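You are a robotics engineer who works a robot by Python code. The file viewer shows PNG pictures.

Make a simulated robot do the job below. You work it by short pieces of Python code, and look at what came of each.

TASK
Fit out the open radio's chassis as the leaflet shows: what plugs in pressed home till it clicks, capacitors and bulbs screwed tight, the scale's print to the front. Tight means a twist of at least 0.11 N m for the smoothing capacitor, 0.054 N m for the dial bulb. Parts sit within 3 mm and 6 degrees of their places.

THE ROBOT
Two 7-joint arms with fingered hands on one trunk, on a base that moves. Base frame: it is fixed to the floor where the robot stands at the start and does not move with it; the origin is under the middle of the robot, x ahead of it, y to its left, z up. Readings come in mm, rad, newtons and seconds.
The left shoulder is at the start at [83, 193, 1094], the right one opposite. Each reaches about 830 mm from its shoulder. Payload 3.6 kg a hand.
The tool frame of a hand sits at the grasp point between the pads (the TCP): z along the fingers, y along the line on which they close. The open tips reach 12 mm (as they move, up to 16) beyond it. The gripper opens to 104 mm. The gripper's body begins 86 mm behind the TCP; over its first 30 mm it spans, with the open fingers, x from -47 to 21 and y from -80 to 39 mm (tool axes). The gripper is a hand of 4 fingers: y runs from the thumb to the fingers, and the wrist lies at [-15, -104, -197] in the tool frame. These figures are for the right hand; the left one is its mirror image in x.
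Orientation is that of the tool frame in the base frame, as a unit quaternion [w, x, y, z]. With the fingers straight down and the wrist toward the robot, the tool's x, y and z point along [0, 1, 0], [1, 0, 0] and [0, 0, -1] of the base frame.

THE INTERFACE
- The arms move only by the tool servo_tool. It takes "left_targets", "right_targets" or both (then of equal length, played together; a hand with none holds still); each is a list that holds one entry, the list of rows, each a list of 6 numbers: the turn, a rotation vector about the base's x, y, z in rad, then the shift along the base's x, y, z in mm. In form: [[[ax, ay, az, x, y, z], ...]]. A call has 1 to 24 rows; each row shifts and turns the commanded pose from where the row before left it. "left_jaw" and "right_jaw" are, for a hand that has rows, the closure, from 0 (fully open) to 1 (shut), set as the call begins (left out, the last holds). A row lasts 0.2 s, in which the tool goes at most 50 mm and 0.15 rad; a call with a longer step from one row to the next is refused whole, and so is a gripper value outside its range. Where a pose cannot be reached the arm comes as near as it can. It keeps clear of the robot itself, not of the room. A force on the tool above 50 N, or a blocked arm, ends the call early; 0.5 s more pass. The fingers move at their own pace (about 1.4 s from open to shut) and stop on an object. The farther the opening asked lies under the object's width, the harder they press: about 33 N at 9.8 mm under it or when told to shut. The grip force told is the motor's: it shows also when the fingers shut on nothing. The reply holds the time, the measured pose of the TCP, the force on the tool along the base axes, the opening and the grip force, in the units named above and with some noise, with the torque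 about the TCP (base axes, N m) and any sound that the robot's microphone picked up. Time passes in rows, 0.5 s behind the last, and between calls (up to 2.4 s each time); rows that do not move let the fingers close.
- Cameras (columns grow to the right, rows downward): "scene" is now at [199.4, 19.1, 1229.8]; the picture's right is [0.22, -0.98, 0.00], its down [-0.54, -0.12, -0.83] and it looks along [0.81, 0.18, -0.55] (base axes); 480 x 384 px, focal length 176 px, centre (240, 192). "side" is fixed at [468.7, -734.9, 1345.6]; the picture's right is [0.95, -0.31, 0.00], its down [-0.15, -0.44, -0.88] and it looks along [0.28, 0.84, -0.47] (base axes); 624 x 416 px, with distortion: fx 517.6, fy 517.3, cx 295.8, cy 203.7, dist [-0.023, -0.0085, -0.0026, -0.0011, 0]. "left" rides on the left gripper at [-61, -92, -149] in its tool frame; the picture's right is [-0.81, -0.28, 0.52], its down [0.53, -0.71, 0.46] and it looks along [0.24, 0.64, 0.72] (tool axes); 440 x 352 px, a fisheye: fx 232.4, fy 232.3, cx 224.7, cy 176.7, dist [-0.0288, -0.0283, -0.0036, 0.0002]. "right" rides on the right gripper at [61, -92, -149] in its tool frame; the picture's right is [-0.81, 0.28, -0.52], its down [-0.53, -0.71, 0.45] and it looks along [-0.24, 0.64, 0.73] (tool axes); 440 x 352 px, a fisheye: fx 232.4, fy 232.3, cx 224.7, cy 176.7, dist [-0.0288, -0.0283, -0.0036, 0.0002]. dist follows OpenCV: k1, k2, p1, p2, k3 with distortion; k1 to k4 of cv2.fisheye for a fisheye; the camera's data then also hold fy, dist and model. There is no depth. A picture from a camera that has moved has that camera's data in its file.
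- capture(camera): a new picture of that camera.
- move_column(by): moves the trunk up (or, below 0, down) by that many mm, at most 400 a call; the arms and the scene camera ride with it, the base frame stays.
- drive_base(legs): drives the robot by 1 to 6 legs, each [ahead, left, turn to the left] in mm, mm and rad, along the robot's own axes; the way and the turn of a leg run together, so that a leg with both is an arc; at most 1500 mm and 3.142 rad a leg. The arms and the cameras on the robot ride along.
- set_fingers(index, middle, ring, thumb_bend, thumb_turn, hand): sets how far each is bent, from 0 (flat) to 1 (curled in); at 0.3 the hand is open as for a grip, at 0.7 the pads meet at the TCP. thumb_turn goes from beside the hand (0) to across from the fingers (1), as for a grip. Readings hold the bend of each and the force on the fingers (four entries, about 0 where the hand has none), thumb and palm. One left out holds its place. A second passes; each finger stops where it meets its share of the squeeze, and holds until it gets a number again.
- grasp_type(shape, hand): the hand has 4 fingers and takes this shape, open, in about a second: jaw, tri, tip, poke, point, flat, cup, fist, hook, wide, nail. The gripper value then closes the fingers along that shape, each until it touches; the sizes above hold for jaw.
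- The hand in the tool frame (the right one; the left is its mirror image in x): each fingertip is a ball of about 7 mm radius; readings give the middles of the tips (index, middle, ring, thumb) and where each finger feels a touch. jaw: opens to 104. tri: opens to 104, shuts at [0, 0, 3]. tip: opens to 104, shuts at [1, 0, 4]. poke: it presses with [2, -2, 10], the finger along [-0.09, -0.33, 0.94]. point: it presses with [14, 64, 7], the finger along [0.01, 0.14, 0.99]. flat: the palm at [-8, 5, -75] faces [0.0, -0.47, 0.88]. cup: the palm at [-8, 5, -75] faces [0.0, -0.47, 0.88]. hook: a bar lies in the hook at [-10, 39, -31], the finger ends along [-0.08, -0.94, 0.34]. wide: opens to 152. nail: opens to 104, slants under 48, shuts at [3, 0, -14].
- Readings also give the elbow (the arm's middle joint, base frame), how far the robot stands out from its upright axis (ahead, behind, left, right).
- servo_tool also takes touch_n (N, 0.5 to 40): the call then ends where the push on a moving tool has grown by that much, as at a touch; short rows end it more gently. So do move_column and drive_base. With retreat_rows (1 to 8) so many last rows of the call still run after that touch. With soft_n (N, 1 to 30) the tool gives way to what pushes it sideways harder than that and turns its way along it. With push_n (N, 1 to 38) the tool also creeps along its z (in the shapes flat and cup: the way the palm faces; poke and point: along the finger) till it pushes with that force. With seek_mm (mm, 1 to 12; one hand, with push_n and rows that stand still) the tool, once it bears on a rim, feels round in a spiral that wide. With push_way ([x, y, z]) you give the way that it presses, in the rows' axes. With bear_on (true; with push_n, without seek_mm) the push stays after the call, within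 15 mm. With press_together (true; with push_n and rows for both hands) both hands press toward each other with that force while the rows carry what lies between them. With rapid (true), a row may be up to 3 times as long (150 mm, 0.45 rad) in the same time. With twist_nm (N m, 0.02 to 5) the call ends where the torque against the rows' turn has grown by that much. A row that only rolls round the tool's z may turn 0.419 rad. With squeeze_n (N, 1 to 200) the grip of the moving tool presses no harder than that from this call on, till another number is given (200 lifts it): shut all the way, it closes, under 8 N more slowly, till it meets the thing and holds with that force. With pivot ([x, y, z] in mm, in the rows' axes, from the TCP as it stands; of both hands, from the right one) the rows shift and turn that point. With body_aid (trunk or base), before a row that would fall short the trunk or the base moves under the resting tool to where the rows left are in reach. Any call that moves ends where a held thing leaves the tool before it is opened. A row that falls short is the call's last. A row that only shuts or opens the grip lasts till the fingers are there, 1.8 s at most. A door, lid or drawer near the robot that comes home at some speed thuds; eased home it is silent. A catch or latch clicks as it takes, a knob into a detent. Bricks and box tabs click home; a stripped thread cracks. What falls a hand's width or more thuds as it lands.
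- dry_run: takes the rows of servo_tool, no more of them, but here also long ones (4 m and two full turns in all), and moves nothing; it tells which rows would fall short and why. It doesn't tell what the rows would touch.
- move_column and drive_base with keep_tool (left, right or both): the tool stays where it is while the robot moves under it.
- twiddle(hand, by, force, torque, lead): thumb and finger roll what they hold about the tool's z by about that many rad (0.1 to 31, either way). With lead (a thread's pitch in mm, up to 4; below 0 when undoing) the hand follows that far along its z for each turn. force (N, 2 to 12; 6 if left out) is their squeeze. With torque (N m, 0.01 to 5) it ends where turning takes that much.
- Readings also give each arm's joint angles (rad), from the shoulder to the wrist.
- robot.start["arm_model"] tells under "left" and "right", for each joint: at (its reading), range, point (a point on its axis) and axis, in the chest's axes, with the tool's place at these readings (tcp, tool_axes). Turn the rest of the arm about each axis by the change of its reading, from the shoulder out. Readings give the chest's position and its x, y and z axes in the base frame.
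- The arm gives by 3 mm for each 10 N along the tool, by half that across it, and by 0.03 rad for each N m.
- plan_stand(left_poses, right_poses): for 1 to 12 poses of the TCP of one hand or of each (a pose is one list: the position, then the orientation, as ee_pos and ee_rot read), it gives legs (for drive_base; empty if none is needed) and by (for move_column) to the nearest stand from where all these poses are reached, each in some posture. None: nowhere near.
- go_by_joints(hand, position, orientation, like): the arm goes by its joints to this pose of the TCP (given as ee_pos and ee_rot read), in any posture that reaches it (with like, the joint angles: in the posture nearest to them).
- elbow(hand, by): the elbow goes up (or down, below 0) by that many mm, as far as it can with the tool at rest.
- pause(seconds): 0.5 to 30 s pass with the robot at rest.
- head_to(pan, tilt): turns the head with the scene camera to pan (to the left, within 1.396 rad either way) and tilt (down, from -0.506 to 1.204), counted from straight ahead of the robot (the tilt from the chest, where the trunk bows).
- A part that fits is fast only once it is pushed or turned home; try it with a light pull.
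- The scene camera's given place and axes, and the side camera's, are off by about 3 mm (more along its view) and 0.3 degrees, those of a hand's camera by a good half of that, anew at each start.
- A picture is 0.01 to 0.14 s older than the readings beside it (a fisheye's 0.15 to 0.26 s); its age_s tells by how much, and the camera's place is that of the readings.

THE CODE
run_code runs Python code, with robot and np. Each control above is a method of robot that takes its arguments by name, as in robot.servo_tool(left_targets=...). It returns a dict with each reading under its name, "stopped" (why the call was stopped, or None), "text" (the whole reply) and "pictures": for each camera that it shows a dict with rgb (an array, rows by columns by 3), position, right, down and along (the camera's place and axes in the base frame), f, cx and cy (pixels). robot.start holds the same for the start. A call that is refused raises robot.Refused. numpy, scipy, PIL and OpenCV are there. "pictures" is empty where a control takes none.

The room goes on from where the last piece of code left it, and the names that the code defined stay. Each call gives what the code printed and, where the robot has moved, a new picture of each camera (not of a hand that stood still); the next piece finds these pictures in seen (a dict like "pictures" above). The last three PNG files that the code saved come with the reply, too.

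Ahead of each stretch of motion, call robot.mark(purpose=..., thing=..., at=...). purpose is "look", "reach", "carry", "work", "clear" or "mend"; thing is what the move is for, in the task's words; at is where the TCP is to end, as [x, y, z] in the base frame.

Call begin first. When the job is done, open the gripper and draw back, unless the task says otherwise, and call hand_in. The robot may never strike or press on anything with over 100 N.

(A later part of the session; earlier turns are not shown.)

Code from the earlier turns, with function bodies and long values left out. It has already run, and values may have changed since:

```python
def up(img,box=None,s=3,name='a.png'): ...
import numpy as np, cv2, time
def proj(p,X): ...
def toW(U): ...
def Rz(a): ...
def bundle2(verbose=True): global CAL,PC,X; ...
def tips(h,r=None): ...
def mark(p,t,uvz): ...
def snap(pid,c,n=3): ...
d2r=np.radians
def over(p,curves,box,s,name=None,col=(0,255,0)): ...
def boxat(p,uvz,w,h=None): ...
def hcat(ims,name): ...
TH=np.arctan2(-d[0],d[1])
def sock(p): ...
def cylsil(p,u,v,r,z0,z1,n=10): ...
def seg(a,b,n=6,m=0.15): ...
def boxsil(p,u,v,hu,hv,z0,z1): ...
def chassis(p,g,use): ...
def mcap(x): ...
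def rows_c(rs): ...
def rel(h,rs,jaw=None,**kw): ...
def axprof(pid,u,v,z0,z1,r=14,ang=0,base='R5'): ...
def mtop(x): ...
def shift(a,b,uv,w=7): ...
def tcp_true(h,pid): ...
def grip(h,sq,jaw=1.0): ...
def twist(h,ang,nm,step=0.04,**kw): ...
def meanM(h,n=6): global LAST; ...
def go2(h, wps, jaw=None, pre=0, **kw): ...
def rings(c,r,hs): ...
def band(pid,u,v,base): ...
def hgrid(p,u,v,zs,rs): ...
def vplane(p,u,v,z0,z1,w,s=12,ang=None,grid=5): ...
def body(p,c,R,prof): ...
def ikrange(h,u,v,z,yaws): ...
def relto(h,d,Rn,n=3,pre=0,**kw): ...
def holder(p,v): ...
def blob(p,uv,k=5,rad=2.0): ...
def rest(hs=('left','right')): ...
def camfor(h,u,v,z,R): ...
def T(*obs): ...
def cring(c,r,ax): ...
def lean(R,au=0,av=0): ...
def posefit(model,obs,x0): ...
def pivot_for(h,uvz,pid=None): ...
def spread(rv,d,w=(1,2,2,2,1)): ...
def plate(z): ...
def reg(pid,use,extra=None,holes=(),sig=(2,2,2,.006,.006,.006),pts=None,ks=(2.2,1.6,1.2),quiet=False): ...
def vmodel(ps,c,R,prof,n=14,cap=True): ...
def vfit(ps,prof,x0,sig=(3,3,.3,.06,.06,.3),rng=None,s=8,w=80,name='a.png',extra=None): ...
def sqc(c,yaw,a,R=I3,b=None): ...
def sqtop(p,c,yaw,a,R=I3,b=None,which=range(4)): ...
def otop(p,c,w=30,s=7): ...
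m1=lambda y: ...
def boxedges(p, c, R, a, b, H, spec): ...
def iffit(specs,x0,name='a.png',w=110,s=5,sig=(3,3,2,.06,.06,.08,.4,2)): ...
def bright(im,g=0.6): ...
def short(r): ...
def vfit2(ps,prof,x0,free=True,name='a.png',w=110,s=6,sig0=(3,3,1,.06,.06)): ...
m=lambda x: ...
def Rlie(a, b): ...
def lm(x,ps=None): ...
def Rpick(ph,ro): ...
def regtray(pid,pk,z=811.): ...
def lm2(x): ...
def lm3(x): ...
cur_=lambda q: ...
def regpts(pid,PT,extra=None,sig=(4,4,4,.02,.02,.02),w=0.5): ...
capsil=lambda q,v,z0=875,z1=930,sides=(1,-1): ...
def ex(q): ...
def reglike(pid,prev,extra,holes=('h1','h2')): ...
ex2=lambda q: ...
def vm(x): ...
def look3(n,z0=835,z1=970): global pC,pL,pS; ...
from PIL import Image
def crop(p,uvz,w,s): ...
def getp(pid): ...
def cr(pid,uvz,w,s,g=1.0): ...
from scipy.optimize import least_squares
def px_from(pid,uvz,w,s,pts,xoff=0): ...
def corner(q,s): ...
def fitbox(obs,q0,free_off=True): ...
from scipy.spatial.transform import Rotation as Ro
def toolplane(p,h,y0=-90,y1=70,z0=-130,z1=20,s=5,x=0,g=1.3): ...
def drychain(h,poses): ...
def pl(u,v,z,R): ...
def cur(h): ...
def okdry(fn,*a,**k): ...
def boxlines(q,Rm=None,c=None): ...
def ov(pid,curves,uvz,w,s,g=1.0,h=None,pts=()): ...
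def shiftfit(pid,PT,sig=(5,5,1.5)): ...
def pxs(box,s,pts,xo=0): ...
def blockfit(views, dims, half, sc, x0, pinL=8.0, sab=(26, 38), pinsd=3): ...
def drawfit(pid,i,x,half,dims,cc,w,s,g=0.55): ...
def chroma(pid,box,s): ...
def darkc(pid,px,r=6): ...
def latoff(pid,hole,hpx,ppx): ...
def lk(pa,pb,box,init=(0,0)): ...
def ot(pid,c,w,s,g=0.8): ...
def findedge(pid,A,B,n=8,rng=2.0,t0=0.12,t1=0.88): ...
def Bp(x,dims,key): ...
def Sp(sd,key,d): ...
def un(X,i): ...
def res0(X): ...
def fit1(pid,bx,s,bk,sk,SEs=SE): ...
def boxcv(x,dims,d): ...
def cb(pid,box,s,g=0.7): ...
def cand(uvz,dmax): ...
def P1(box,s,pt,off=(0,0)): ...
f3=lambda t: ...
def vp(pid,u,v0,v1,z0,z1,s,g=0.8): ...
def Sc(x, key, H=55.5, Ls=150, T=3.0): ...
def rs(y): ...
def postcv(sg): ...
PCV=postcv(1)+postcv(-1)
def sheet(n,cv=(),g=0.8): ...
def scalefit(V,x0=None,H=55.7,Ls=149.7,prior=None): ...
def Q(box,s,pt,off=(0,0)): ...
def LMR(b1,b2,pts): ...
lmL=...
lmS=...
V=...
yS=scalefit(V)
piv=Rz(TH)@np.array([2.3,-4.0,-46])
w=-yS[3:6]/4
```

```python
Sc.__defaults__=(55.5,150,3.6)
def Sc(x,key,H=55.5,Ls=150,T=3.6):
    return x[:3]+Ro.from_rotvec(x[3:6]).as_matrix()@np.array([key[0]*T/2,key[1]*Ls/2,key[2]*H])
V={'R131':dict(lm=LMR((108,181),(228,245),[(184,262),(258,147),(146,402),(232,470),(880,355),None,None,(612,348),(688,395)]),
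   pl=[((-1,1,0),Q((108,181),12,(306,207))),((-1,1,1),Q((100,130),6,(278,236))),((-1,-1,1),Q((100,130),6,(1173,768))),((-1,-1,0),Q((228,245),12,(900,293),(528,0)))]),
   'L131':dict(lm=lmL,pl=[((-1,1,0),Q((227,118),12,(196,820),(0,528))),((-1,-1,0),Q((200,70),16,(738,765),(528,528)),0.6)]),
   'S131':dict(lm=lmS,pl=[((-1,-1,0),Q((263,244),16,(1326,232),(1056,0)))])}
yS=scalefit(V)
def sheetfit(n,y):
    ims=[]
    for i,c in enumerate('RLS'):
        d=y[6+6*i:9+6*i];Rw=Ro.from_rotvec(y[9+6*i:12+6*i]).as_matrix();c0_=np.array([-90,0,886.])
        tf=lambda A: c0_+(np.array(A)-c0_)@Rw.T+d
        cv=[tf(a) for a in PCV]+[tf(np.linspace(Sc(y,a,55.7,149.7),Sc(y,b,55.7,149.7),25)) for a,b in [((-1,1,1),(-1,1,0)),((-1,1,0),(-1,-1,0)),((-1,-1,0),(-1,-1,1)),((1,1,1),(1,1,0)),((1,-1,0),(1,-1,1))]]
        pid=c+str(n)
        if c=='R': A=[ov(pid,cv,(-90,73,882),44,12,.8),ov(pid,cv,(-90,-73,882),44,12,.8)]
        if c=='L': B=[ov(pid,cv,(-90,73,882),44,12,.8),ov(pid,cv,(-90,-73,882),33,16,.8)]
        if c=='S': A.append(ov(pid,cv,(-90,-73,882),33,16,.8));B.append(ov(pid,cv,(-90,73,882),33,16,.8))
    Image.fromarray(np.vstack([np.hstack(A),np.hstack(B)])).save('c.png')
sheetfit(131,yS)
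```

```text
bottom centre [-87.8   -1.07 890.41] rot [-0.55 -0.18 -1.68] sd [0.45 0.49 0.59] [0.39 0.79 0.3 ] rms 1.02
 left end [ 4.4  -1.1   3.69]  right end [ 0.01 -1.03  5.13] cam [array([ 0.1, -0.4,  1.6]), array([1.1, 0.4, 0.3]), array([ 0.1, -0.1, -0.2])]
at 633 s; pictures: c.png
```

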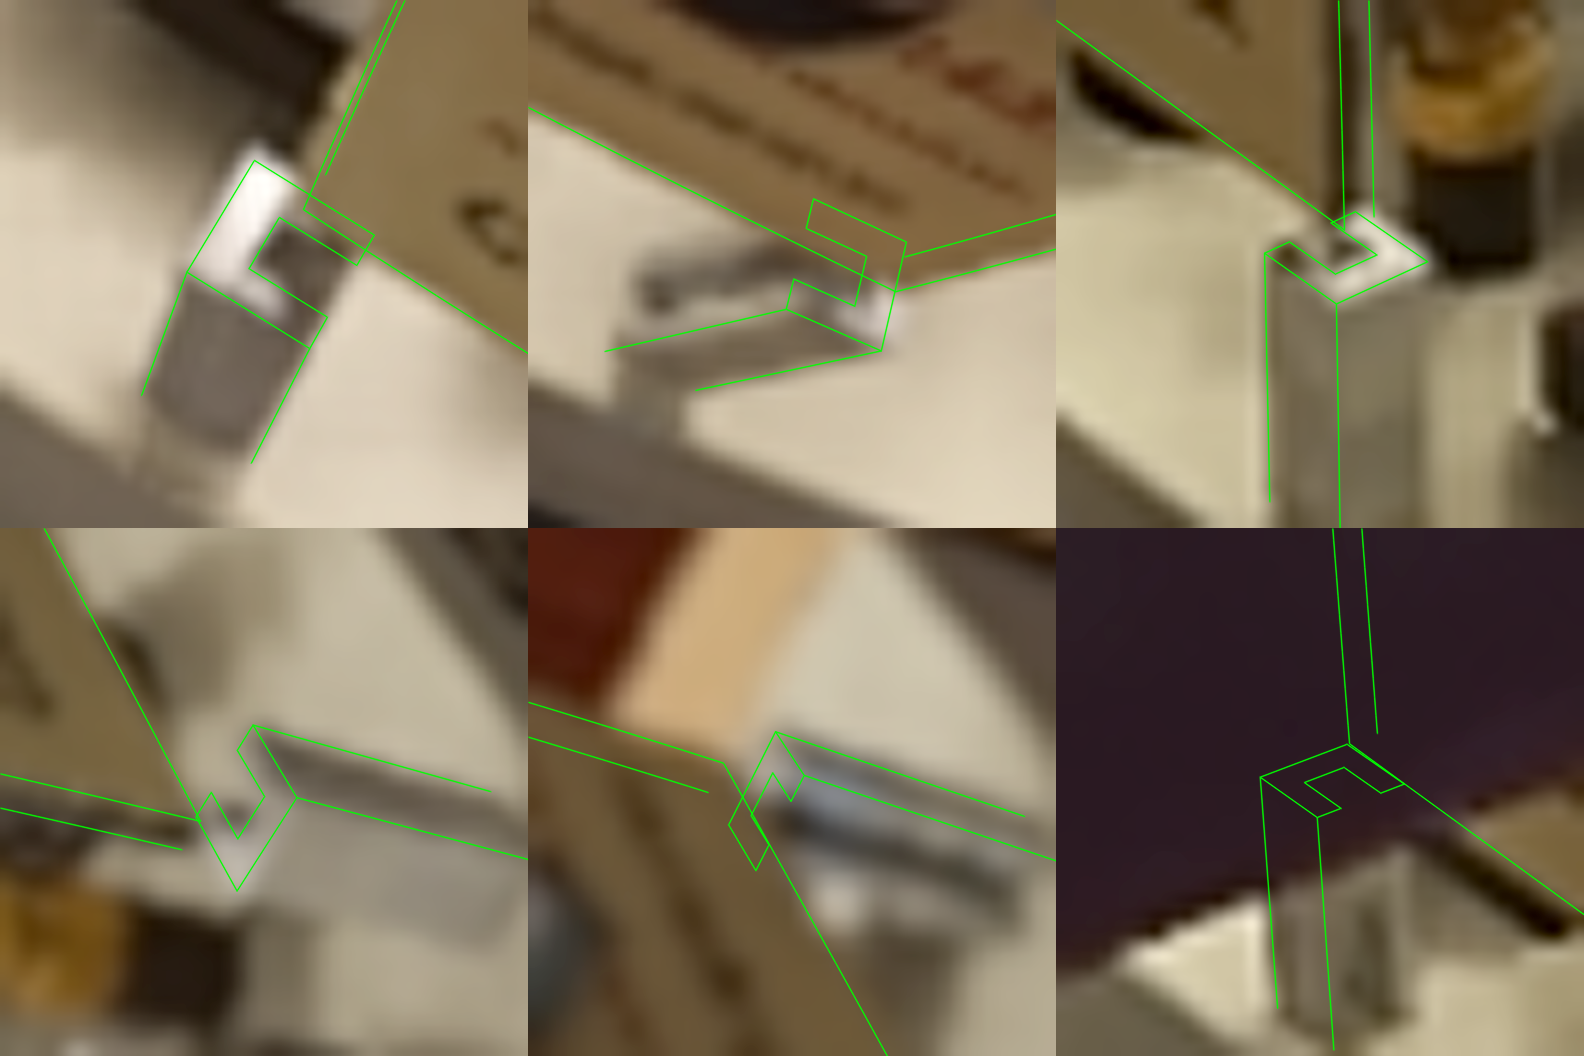

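```python
for Ls in (146,147,148,149,150):
    print(Ls);yy=scalefit(V,Ls=Ls,H=55.7*Ls/149.7)
```

```text
146
bottom centre [-88.09  -0.12 891.37] rot [-1.48 -0.09 -2.01] sd [0.43 0.49 0.7 ] [0.43 0.66 0.31] rms 1.16
 left end [ 4.48 -0.19  3.49]  right end [-0.65 -0.05  7.25] cam [array([-0.9, -0. ,  4.2]), array([1.1, 0.6, 0.3]), array([ 0.4, -0.3, -0.4])]
147
bottom centre [-88.1   -0.33 891.12] rot [-1.23 -0.04 -1.94] sd [0.39 0.44 0.7 ] [0.42 0.69 0.28] rms 1.04
 left end [ 4.39 -0.39  3.54]  right end [-0.58 -0.27  6.69] cam [array([-0.7, -0.1,  3.5]), array([1.1, 0.5, 0.3]), array([ 0.2, -0.2, -0.3])]
148
bottom centre [-88.04  -0.6  890.84] rot [-0.98 -0.06 -1.88] sd [0.4  0.44 0.7 ] [0.42 0.74 0.28] rms 0.97
 left end [ 4.38 -0.65  3.57]  right end [-0.46 -0.55  6.1 ] cam [array([-0.4, -0.2,  2.8]), array([1.1, 0.5, 0.3]), array([ 0.1, -0.2, -0.3])]
149
bottom centre [-87.9   -0.9  890.54] rot [-0.72 -0.12 -1.77] sd [0.43 0.47 0.63] [0.4  0.77 0.29] rms 0.98
 left end [ 4.4  -0.94  3.61]  right end [-0.21 -0.86  5.47] cam [array([-0.1, -0.3,  2.1]), array([1.1, 0.5, 0.3]), array([ 0.1, -0.2, -0.3])]
150
bottom centre [-87.76  -1.12 890.38] rot [-0.49 -0.2  -1.63] sd [0.47 0.5  0.59] [0.39 0.79 0.3 ] rms 1.05
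 left end [ 4.38 -1.15  3.75]  right end [ 0.11 -1.08  5.01] cam [array([ 0.1, -0.4,  1.3]), array([1.1, 0.4, 0.3]), array([ 0.1, -0.1, -0.2])]
at 633 s; pictures: none, as the robot has not moved
```

```python
mark('carry','scale',(-88,4.6,937.5))
piv=Rz(TH)@np.array([-1.5,-4.5,-46])
r=rel('right',[(d2r(0.2),0,d2r(0.9),-1.05,0.35,-0.8)]*2+[(0,0,0,0,0,0)]*3,pivot=list(piv))
tips('right')
for pid,c in (('R132','right'),('L132','left'),('S132','side')): snap(pid,c,10)
Image.fromarray(sheet(132)).save('a.png');up(PC['R132']['rgb'],(100,130,330,310),6,'b.png')
```

```text
t 633.8 stopped: None right joints allow a turn about the tool's z of: [5.061, -1.047]
  r uvz [-90.4   3.7 937.5] rot [0.3 0.2 0.2] F [ 0.1  0.2 -0.9] M [0.035 0.008 0.   ] w 0.0 g 19.6 ff [8.7, 11.7, 0.0, 0.0, 20.4, 0.0]
   meanF [ 0.18  0.23 -0.64]
  tips [[8.3, 6.4, 2.9], [-9.8, 5.5, 3.6], [-25.2, -3.7, -65.4], [-1.4, -8.7, 3.5]] bend [0.71, 0.71, 1.0, 0.7, 1.0] q [2.45, 0.539, -1.756, 2.213, -2.016, 1.459, -1.422] elbow [-204. -298. 1179.]
[(111, 179), (230, 245), (263, 244)] [(227, 118), (200, 70)]
at 634 s; pictures: scene, side, a.png, b.png
```

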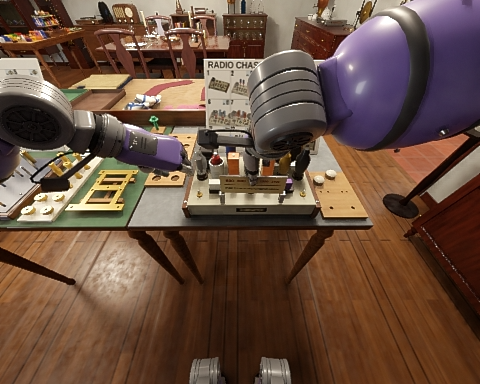

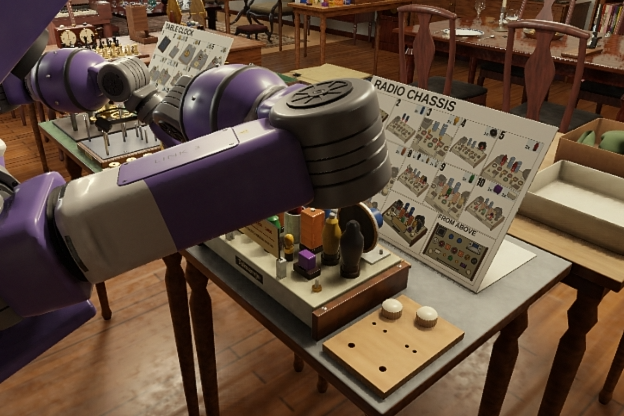

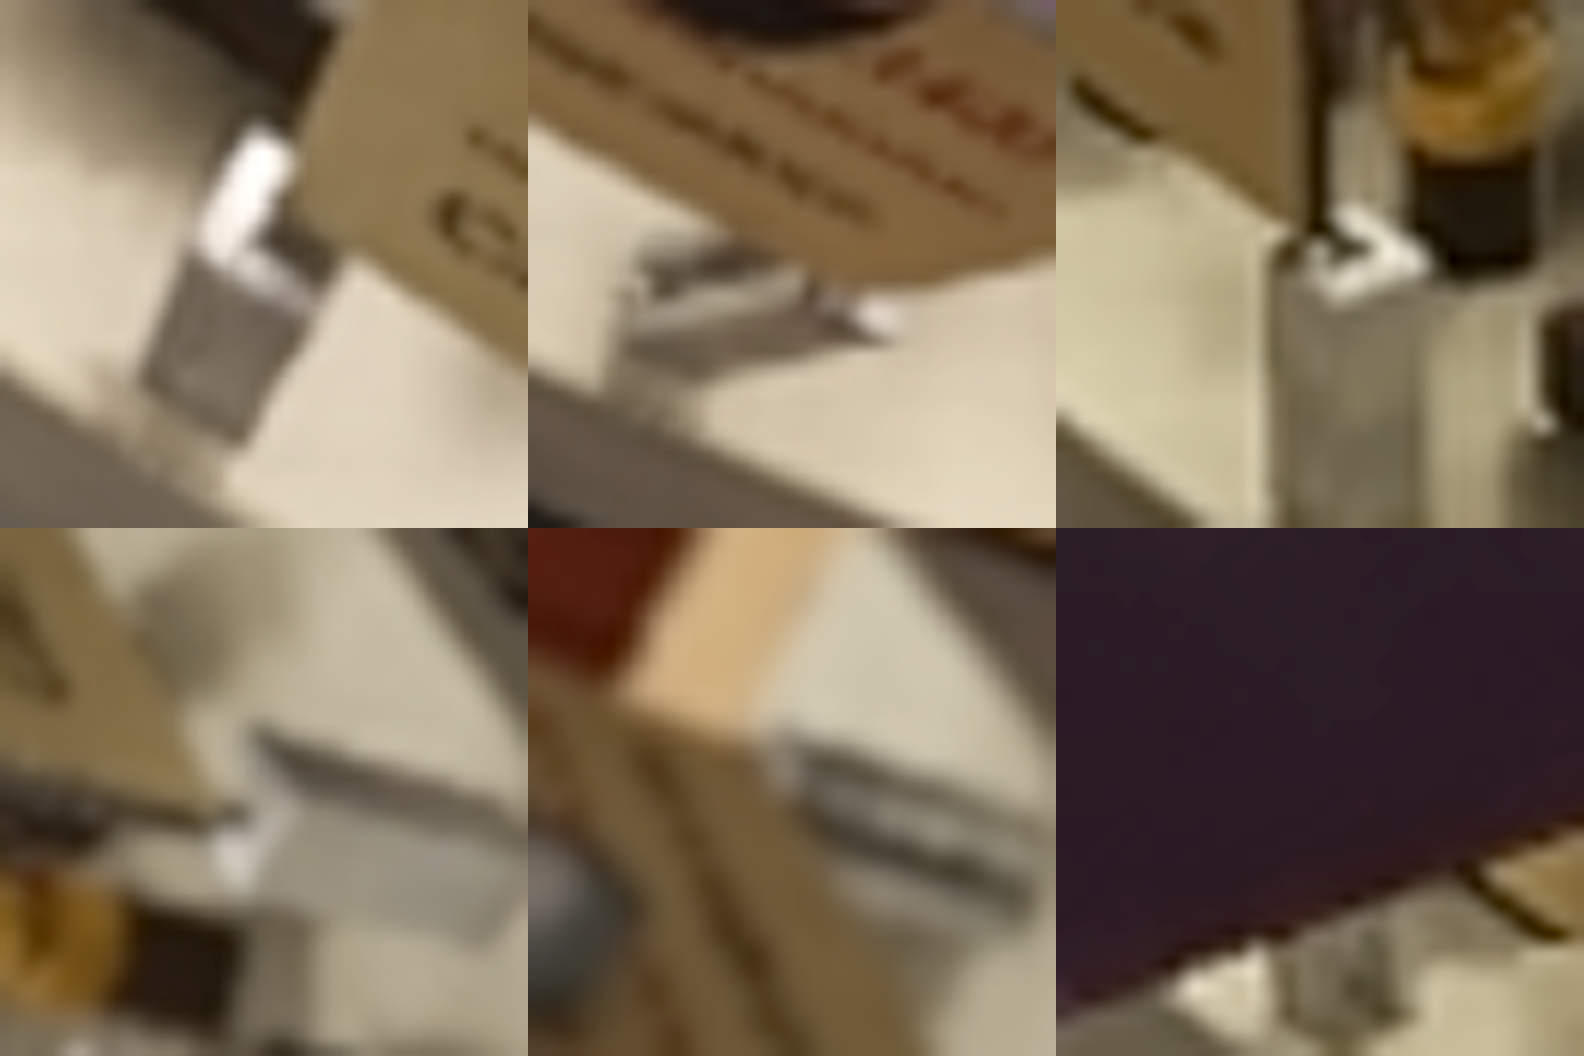

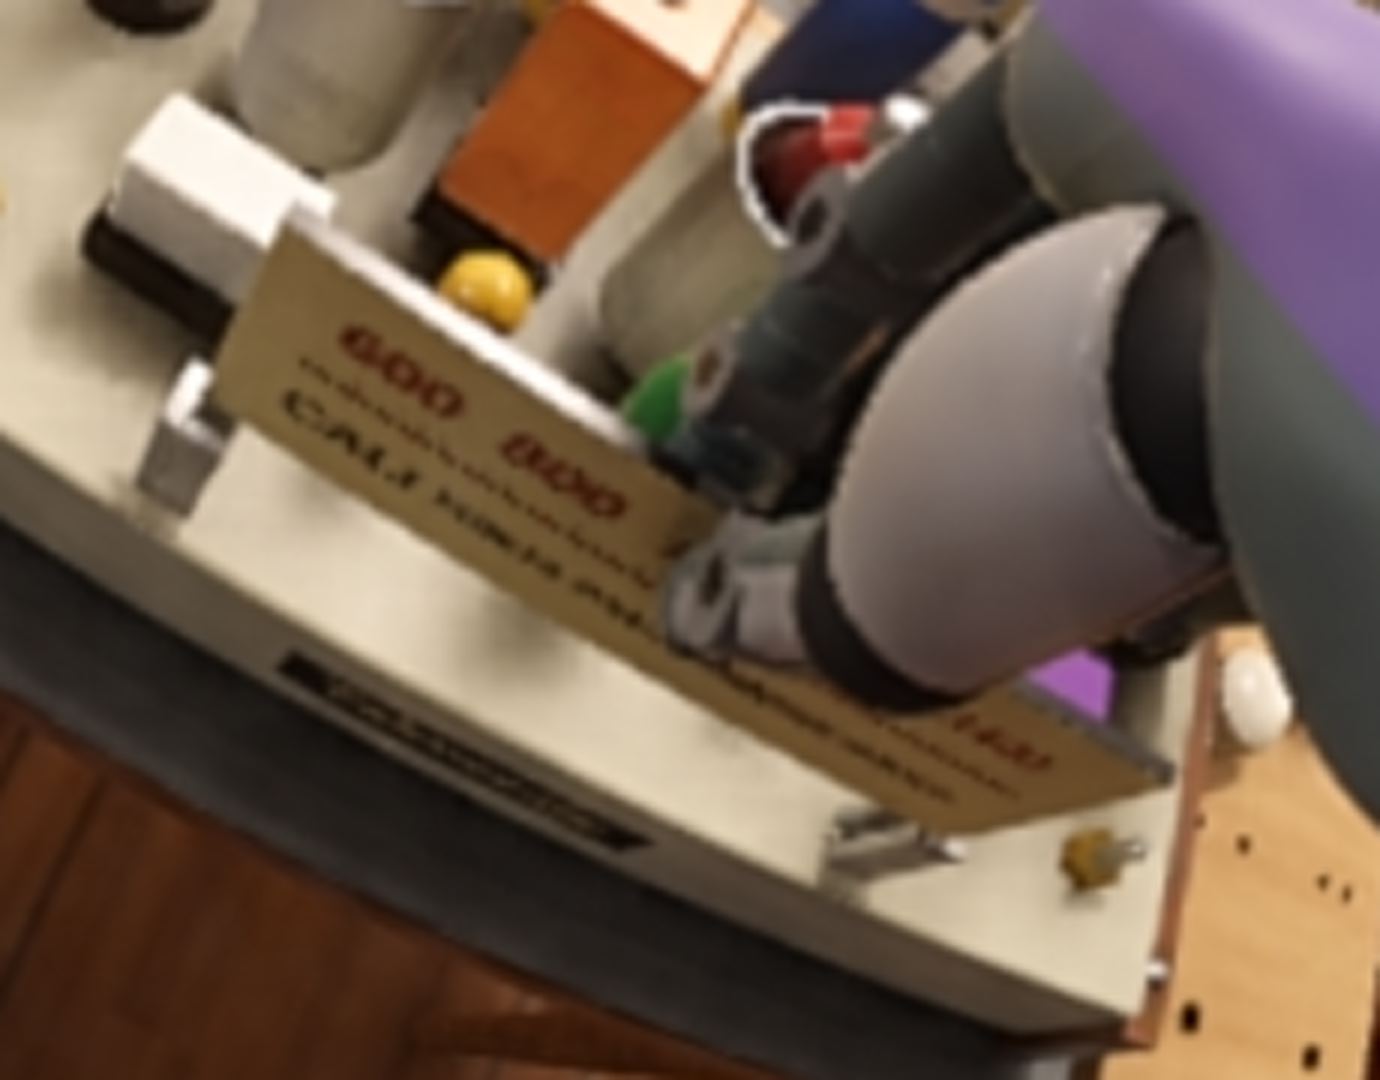

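```python
V={'R132':dict(lm=LMR((111,179),(230,245),[(188,244),(260,131),(138,386),(238,452),(890,345),None,None,(612,345),(688,392)]),
   pl=[((-1,1,0),Q((111,179),12,(287,212))),((-1,1,1),Q((100,130),6,(286,223))),((-1,-1,1),Q((100,130),6,(1168,782))),((-1,-1,0),Q((230,245),12,(868,302),(528,0)))]),
   'L132':dict(lm=lmL,pl=[((-1,1,0),Q((227,118),12,(224,812),(0,528))),((-1,-1,0),Q((200,70),16,(755,748),(528,528)),0.6)]),
   'S132':dict(lm=lmS,pl=[((-1,-1,0),Q((263,244),16,(1300,240),(1056,0)))])}
yS=scalefit(V,Ls=148.5,H=55.3)
sheetfit(132,yS)
```

```text
bottom centre [-90.17   0.37 888.95] rot [-0.57 -0.98 -2.  ] sd [0.43 0.42 0.52] [0.35 0.74 0.28] rms 0.7
 left end [2.43 0.32 2.23]  right end [-2.77  0.42  3.67] cam [array([ 0.2, -0.2,  2.9]), array([1. , 0.5, 0.5]), array([ 0.1, -0.1, -0. ])]
at 634 s; pictures: c.png
```

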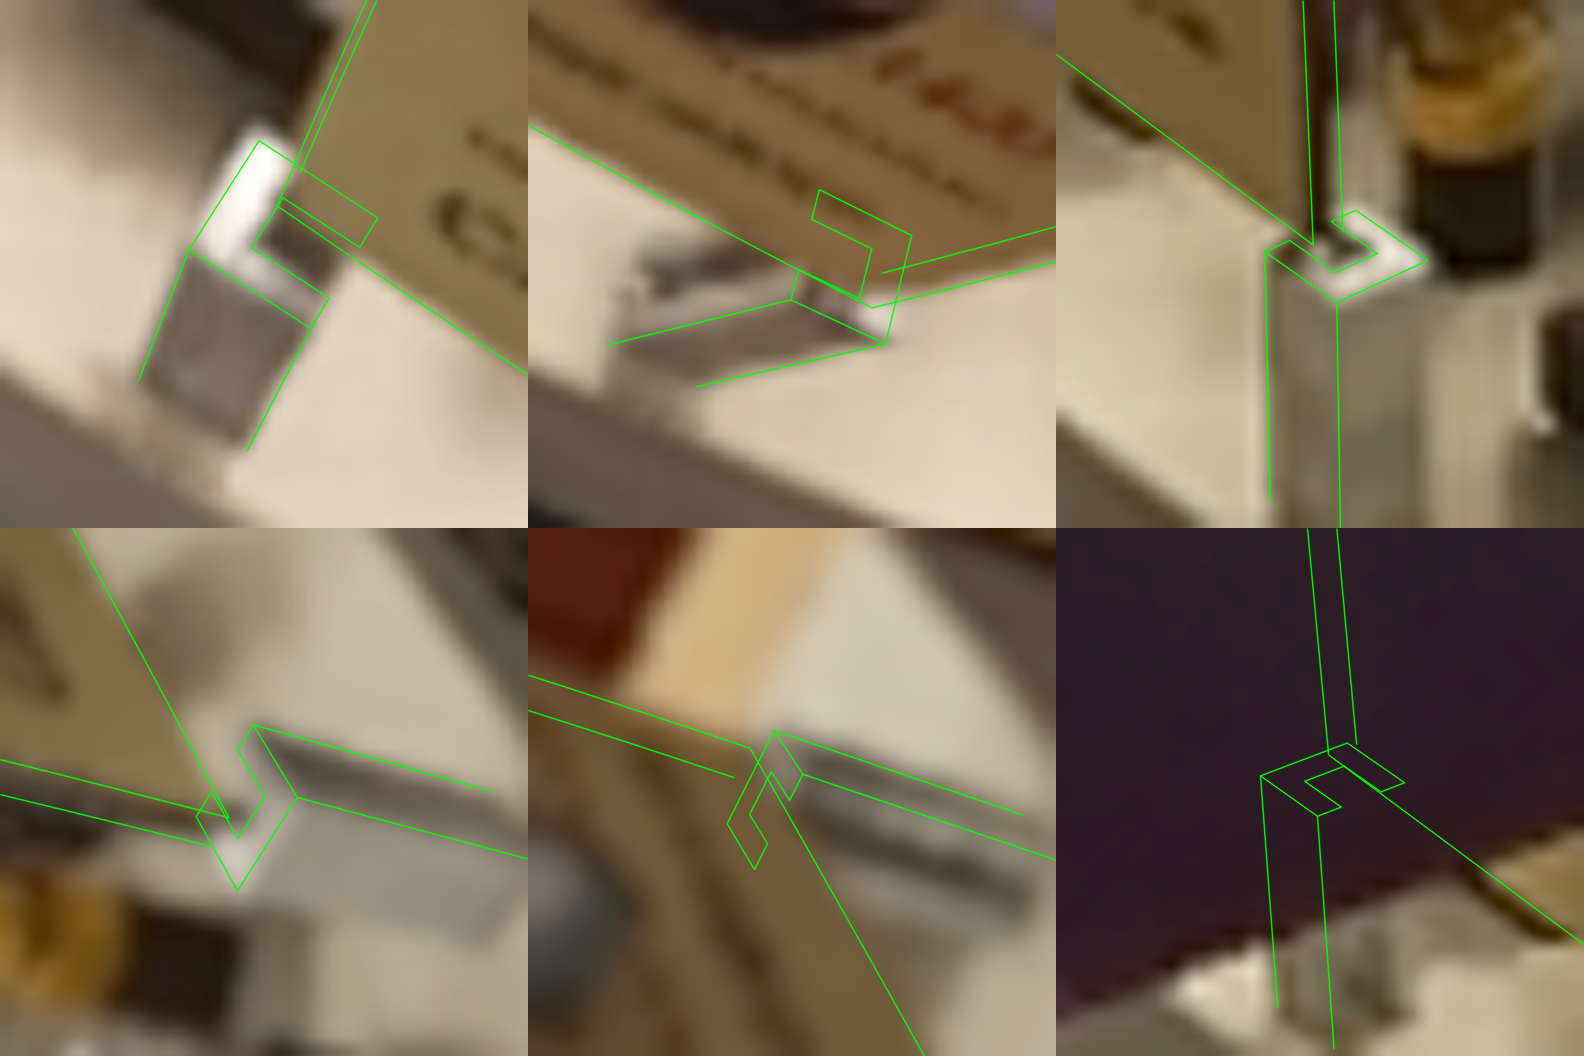

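```python
mark('carry','scale',(-90,4,934))
piv=Rz(TH)@np.array([0.4,-3.5,-46])
r=rel('right',[(0,0,d2r(2.5),0.1,-0.5,0)]+[(d2r(-0.42),0,d2r(0.1),0,0,-1.15)]*3+[(0,0,0,0,0,0)]*2,pivot=list(piv),touch_n=2.5)
tips('right')
for pid,c in (('R133','right'),('L133','left'),('S133','side')): snap(pid,c,10)
Image.fromarray(sheet(133)).save('a.png');up(PC['R133']['rgb'],(100,130,330,310),6,'b.png')
```

```text
t 635.2 stopped: None right joints allow a turn about the tool's z of: [5.236, -1.047]
  r uvz [-88.9   3.2 933.3] rot [-1.   0.3  3.3] F [ 0.1 -0.1  0.1] M [-0.026 -0.011  0.01 ] w 0.0 g 20.2 ff [8.1, 11.4, 0.0, 0.0, 19.7, 0.0]
   meanF [ 0.16 -0.18 -0.19]
  tips [[8.6, 6.1, 2.9], [-8.9, 4.7, 2.0], [-25.2, -3.7, -65.4], [0.1, -8.6, 3.3]] bend [0.7, 0.71, 1.0, 0.7, 1.0] q [2.447, 0.541, -1.763, 2.21, -2.025, 1.436, -1.482] elbow [-208. -301. 1178.]
[(111, 173), (229, 248), (263, 244)] [(227, 118), (200, 70)]
at 635 s; pictures: scene, right, side, a.png, b.png
```

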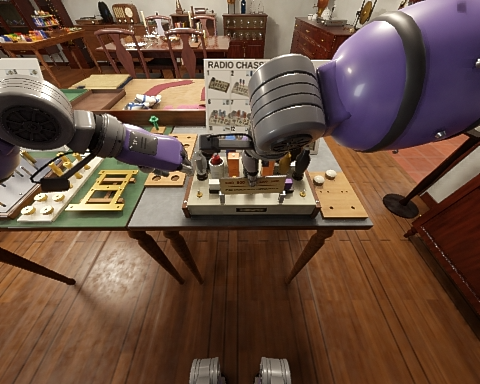

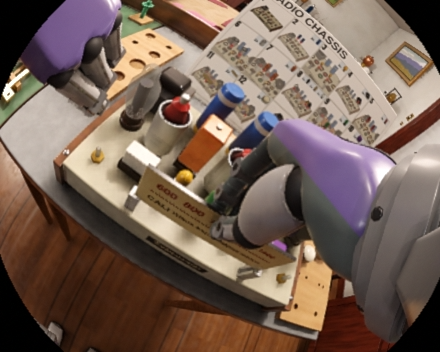

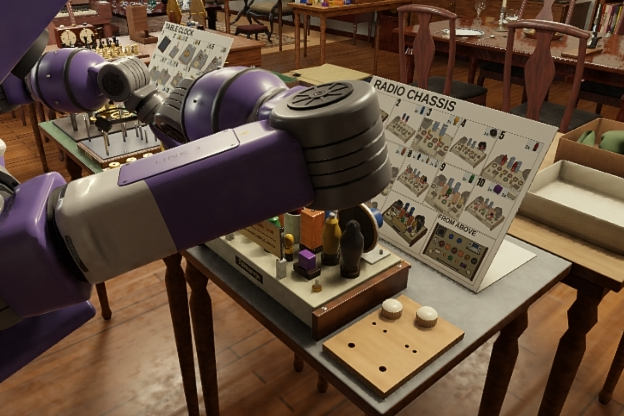

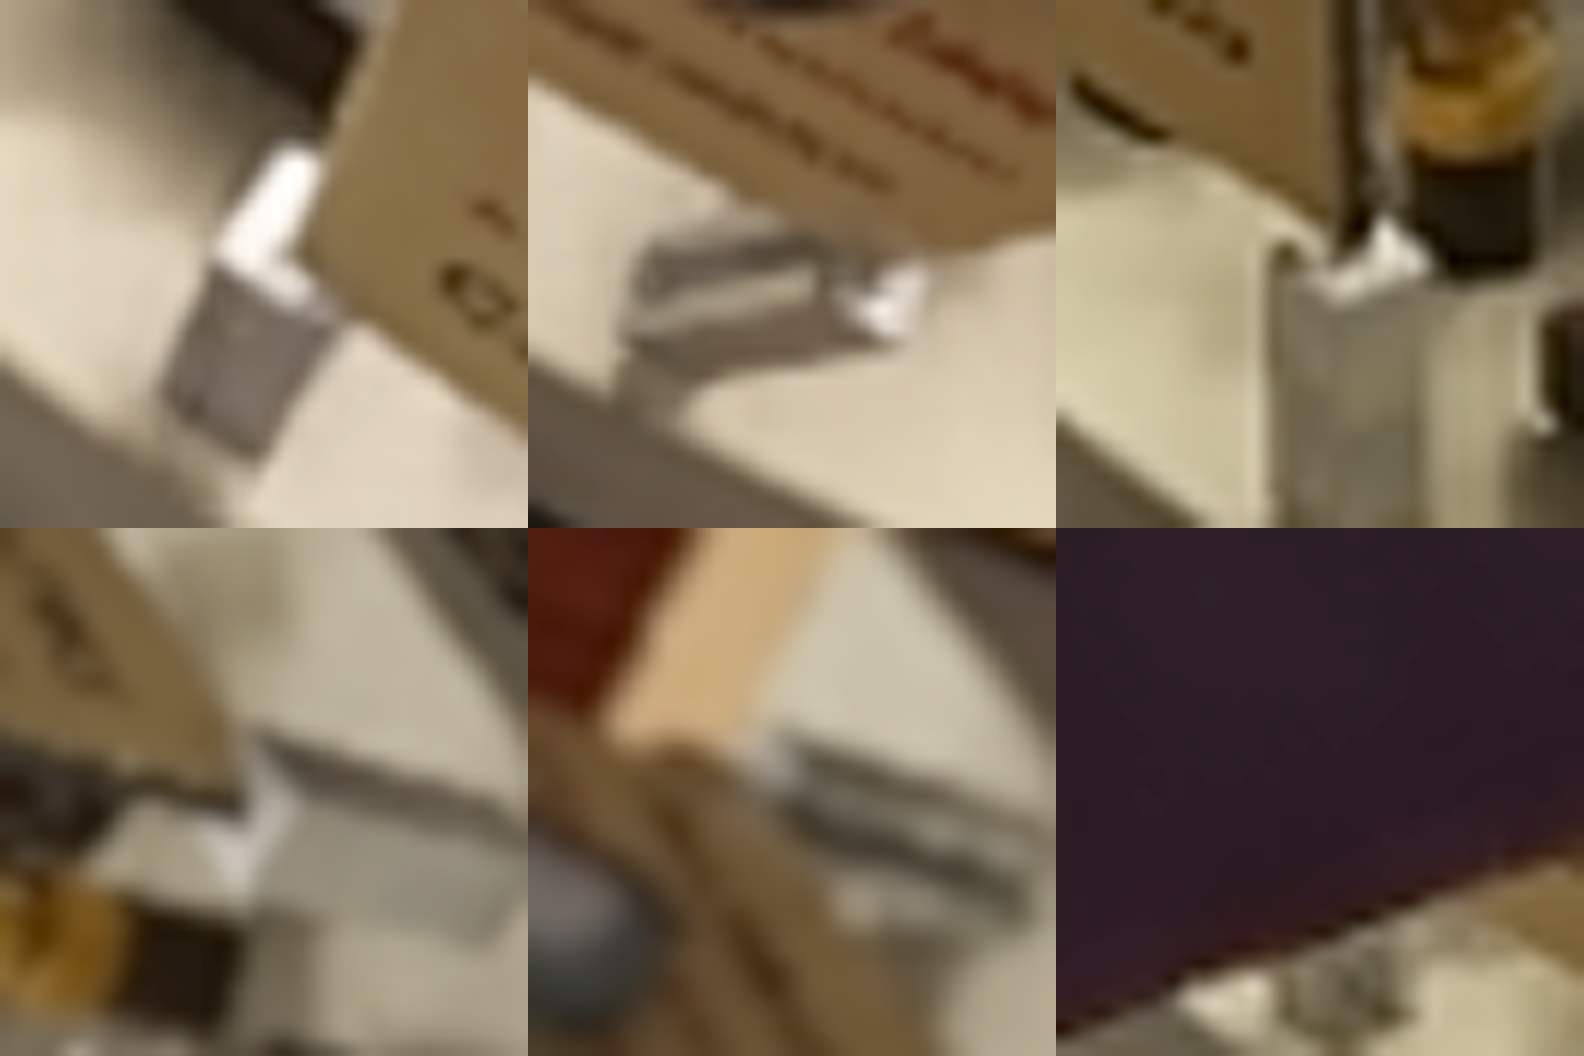

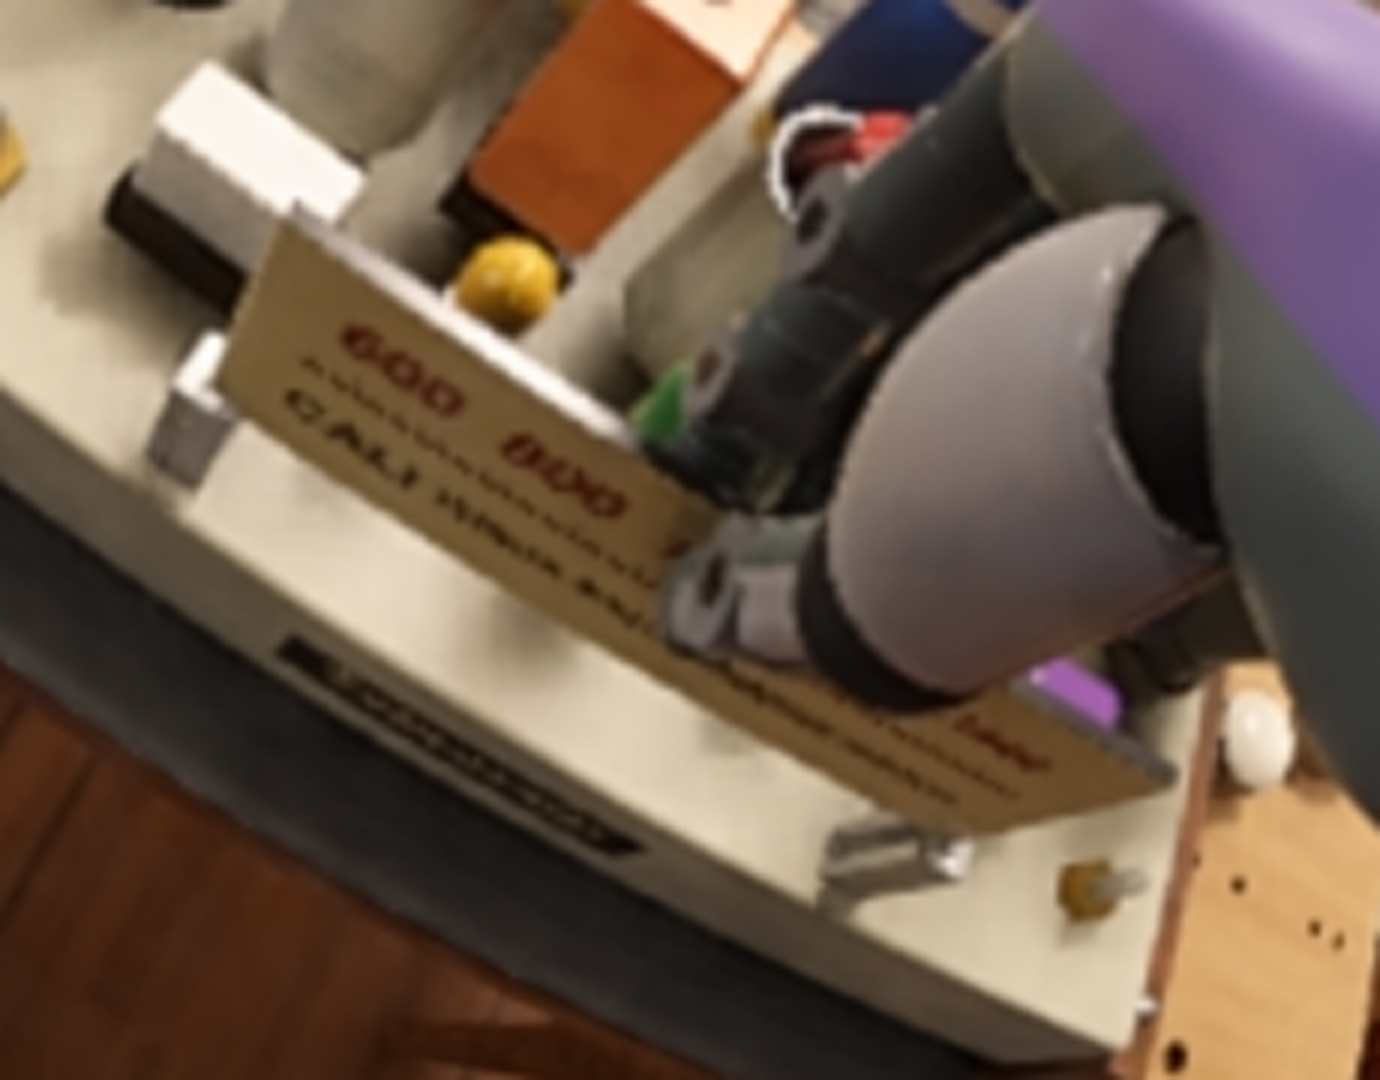

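```python
V={'R133':dict(lm=LMR((111,173),(229,248),[(213,252),(292,143),(158,395),(254,466),(900,342),None,None,(618,338),(692,388)]),
   pl=[((-1,1,0),Q((100,130),6,(213,392)),1.0),((-1,1,1),Q((100,130),6,(287,221))),((-1,-1,1),Q((100,130),6,(1172,782))),((-1,-1,0),Q((229,248),12,(915,265),(528,0)))]),
   'L133':dict(lm=lmL,pl=[((-1,1,0),Q((227,118),12,(268,795),(0,528)),1.0),((-1,-1,0),Q((200,70),16,(745,778),(528,528)),0.8)]),
   'S133':dict(lm=lmS,pl=[((-1,-1,0),Q((263,244),16,(1338,250),(1056,0)))])}
yS=scalefit(V,Ls=148.5,H=55.3)
sheetfit(133,yS)
```

```text
bottom centre [-89.    -0.53 885.15] rot [-2.19 -1.35  0.52] sd [0.76 0.62 0.99] [0.73 0.81 0.46] rms 0.97
 left end [ 0.36 -0.59 -3.7 ]  right end [ 1.65 -0.47  2.  ] cam [array([ 1. , -1.6,  2.8]), array([1. , 0.4, 0.5]), array([ 0.1, -0.1, -0.2])]
at 635 s; pictures: c.png
```

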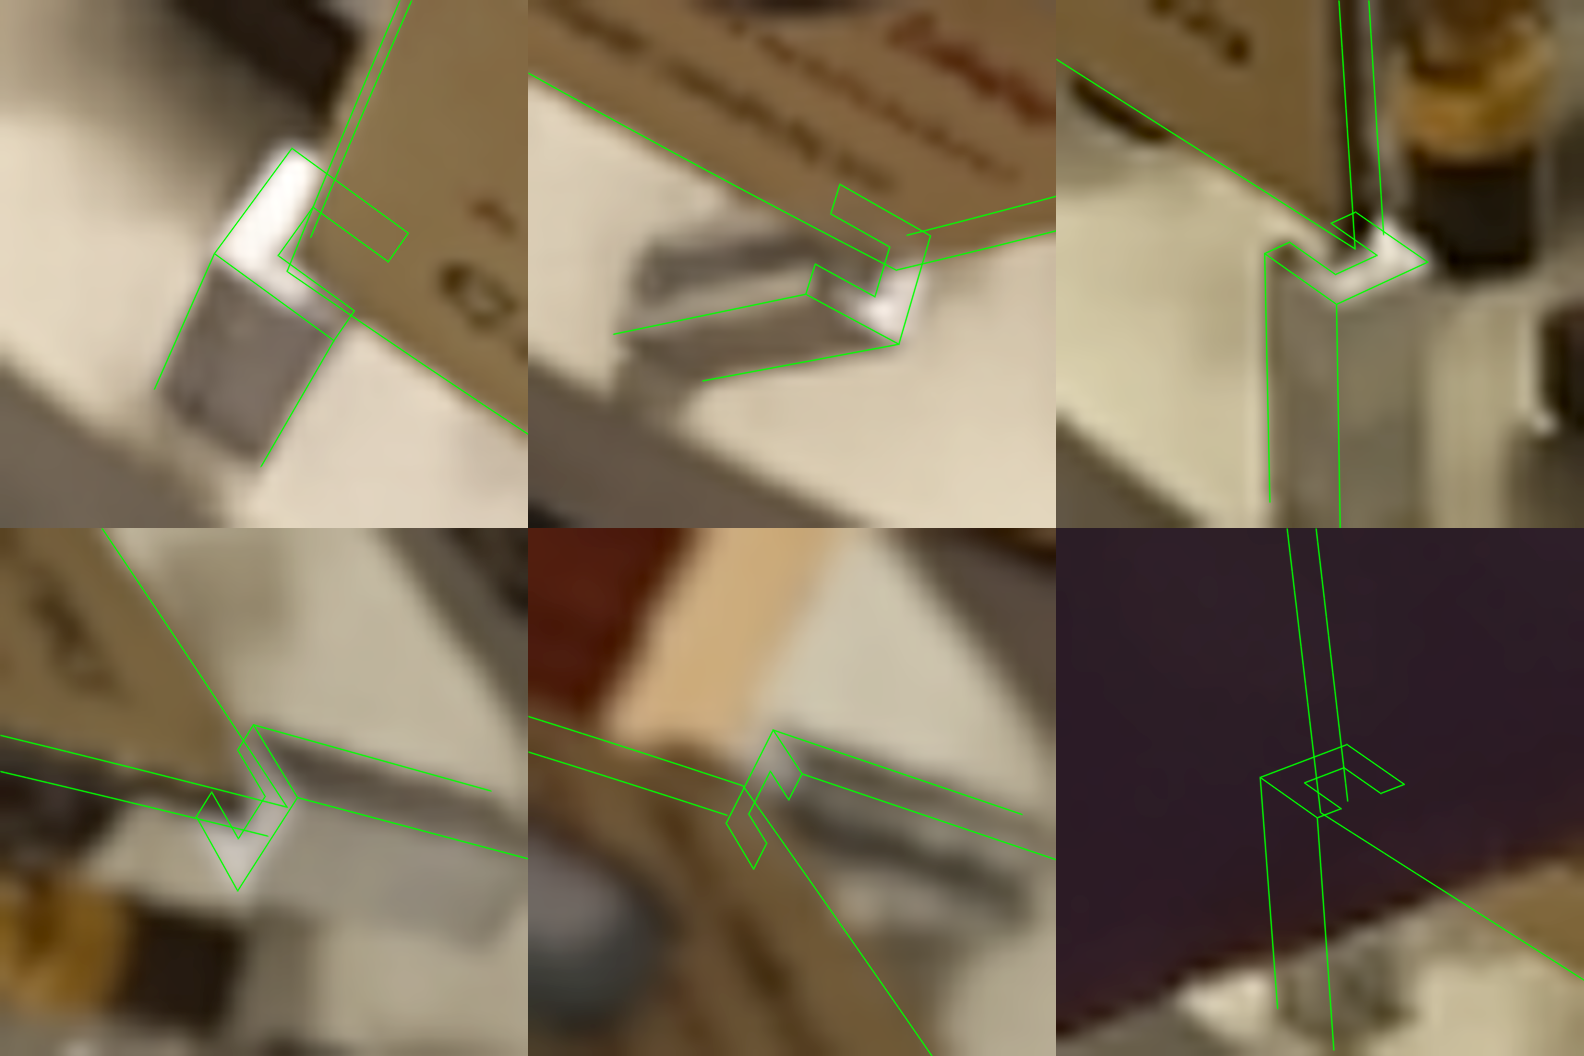

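```python
mark('carry','scale',(-89,1.5,929))
piv=Rz(TH)@np.array([0,71,-50])
r=rel('right',[(d2r(0.1),d2r(0.2),d2r(-0.4),0,0,0)]+[(d2r(0.48),d2r(0.2),0,0,0,-0.3)]*4+[(0,0,0,0,0,0)]*2,pivot=list(piv),touch_n=2.5)
tips('right')
for pid,c in (('R134','right'),('L134','left'),('S134','side')): snap(pid,c,8)
Image.fromarray(sheet(134)).save('a.png')
```

```text
t 636.8 stopped: None right joints allow a turn about the tool's z of: [5.236, -1.047]
  r uvz [-87.8   1.9 931.1] rot [0.8 1.2 2.9] F [-0.4  1.  -0.6] M [0.037 0.039 0.   ] w 0.0 g 19.6 ff [8.2, 10.8, 0.0, 0.0, 19.1, 0.1]
   meanF [-0.78  0.02 -0.38]
  tips [[8.0, 6.0, 3.5], [-8.9, 4.7, 2.0], [-25.2, -3.7, -65.4], [0.1, -8.6, 3.3]] bend [0.7, 0.71, 1.0, 0.7, 1.0] q [2.431, 0.569, -1.758, 2.208, -2.023, 1.408, -1.485] elbow [-209. -309. 1172.]
[(112, 173), (232, 246), (263, 244)] [(227, 118), (200, 70)]
at 637 s; pictures: scene, right, side, a.png
```

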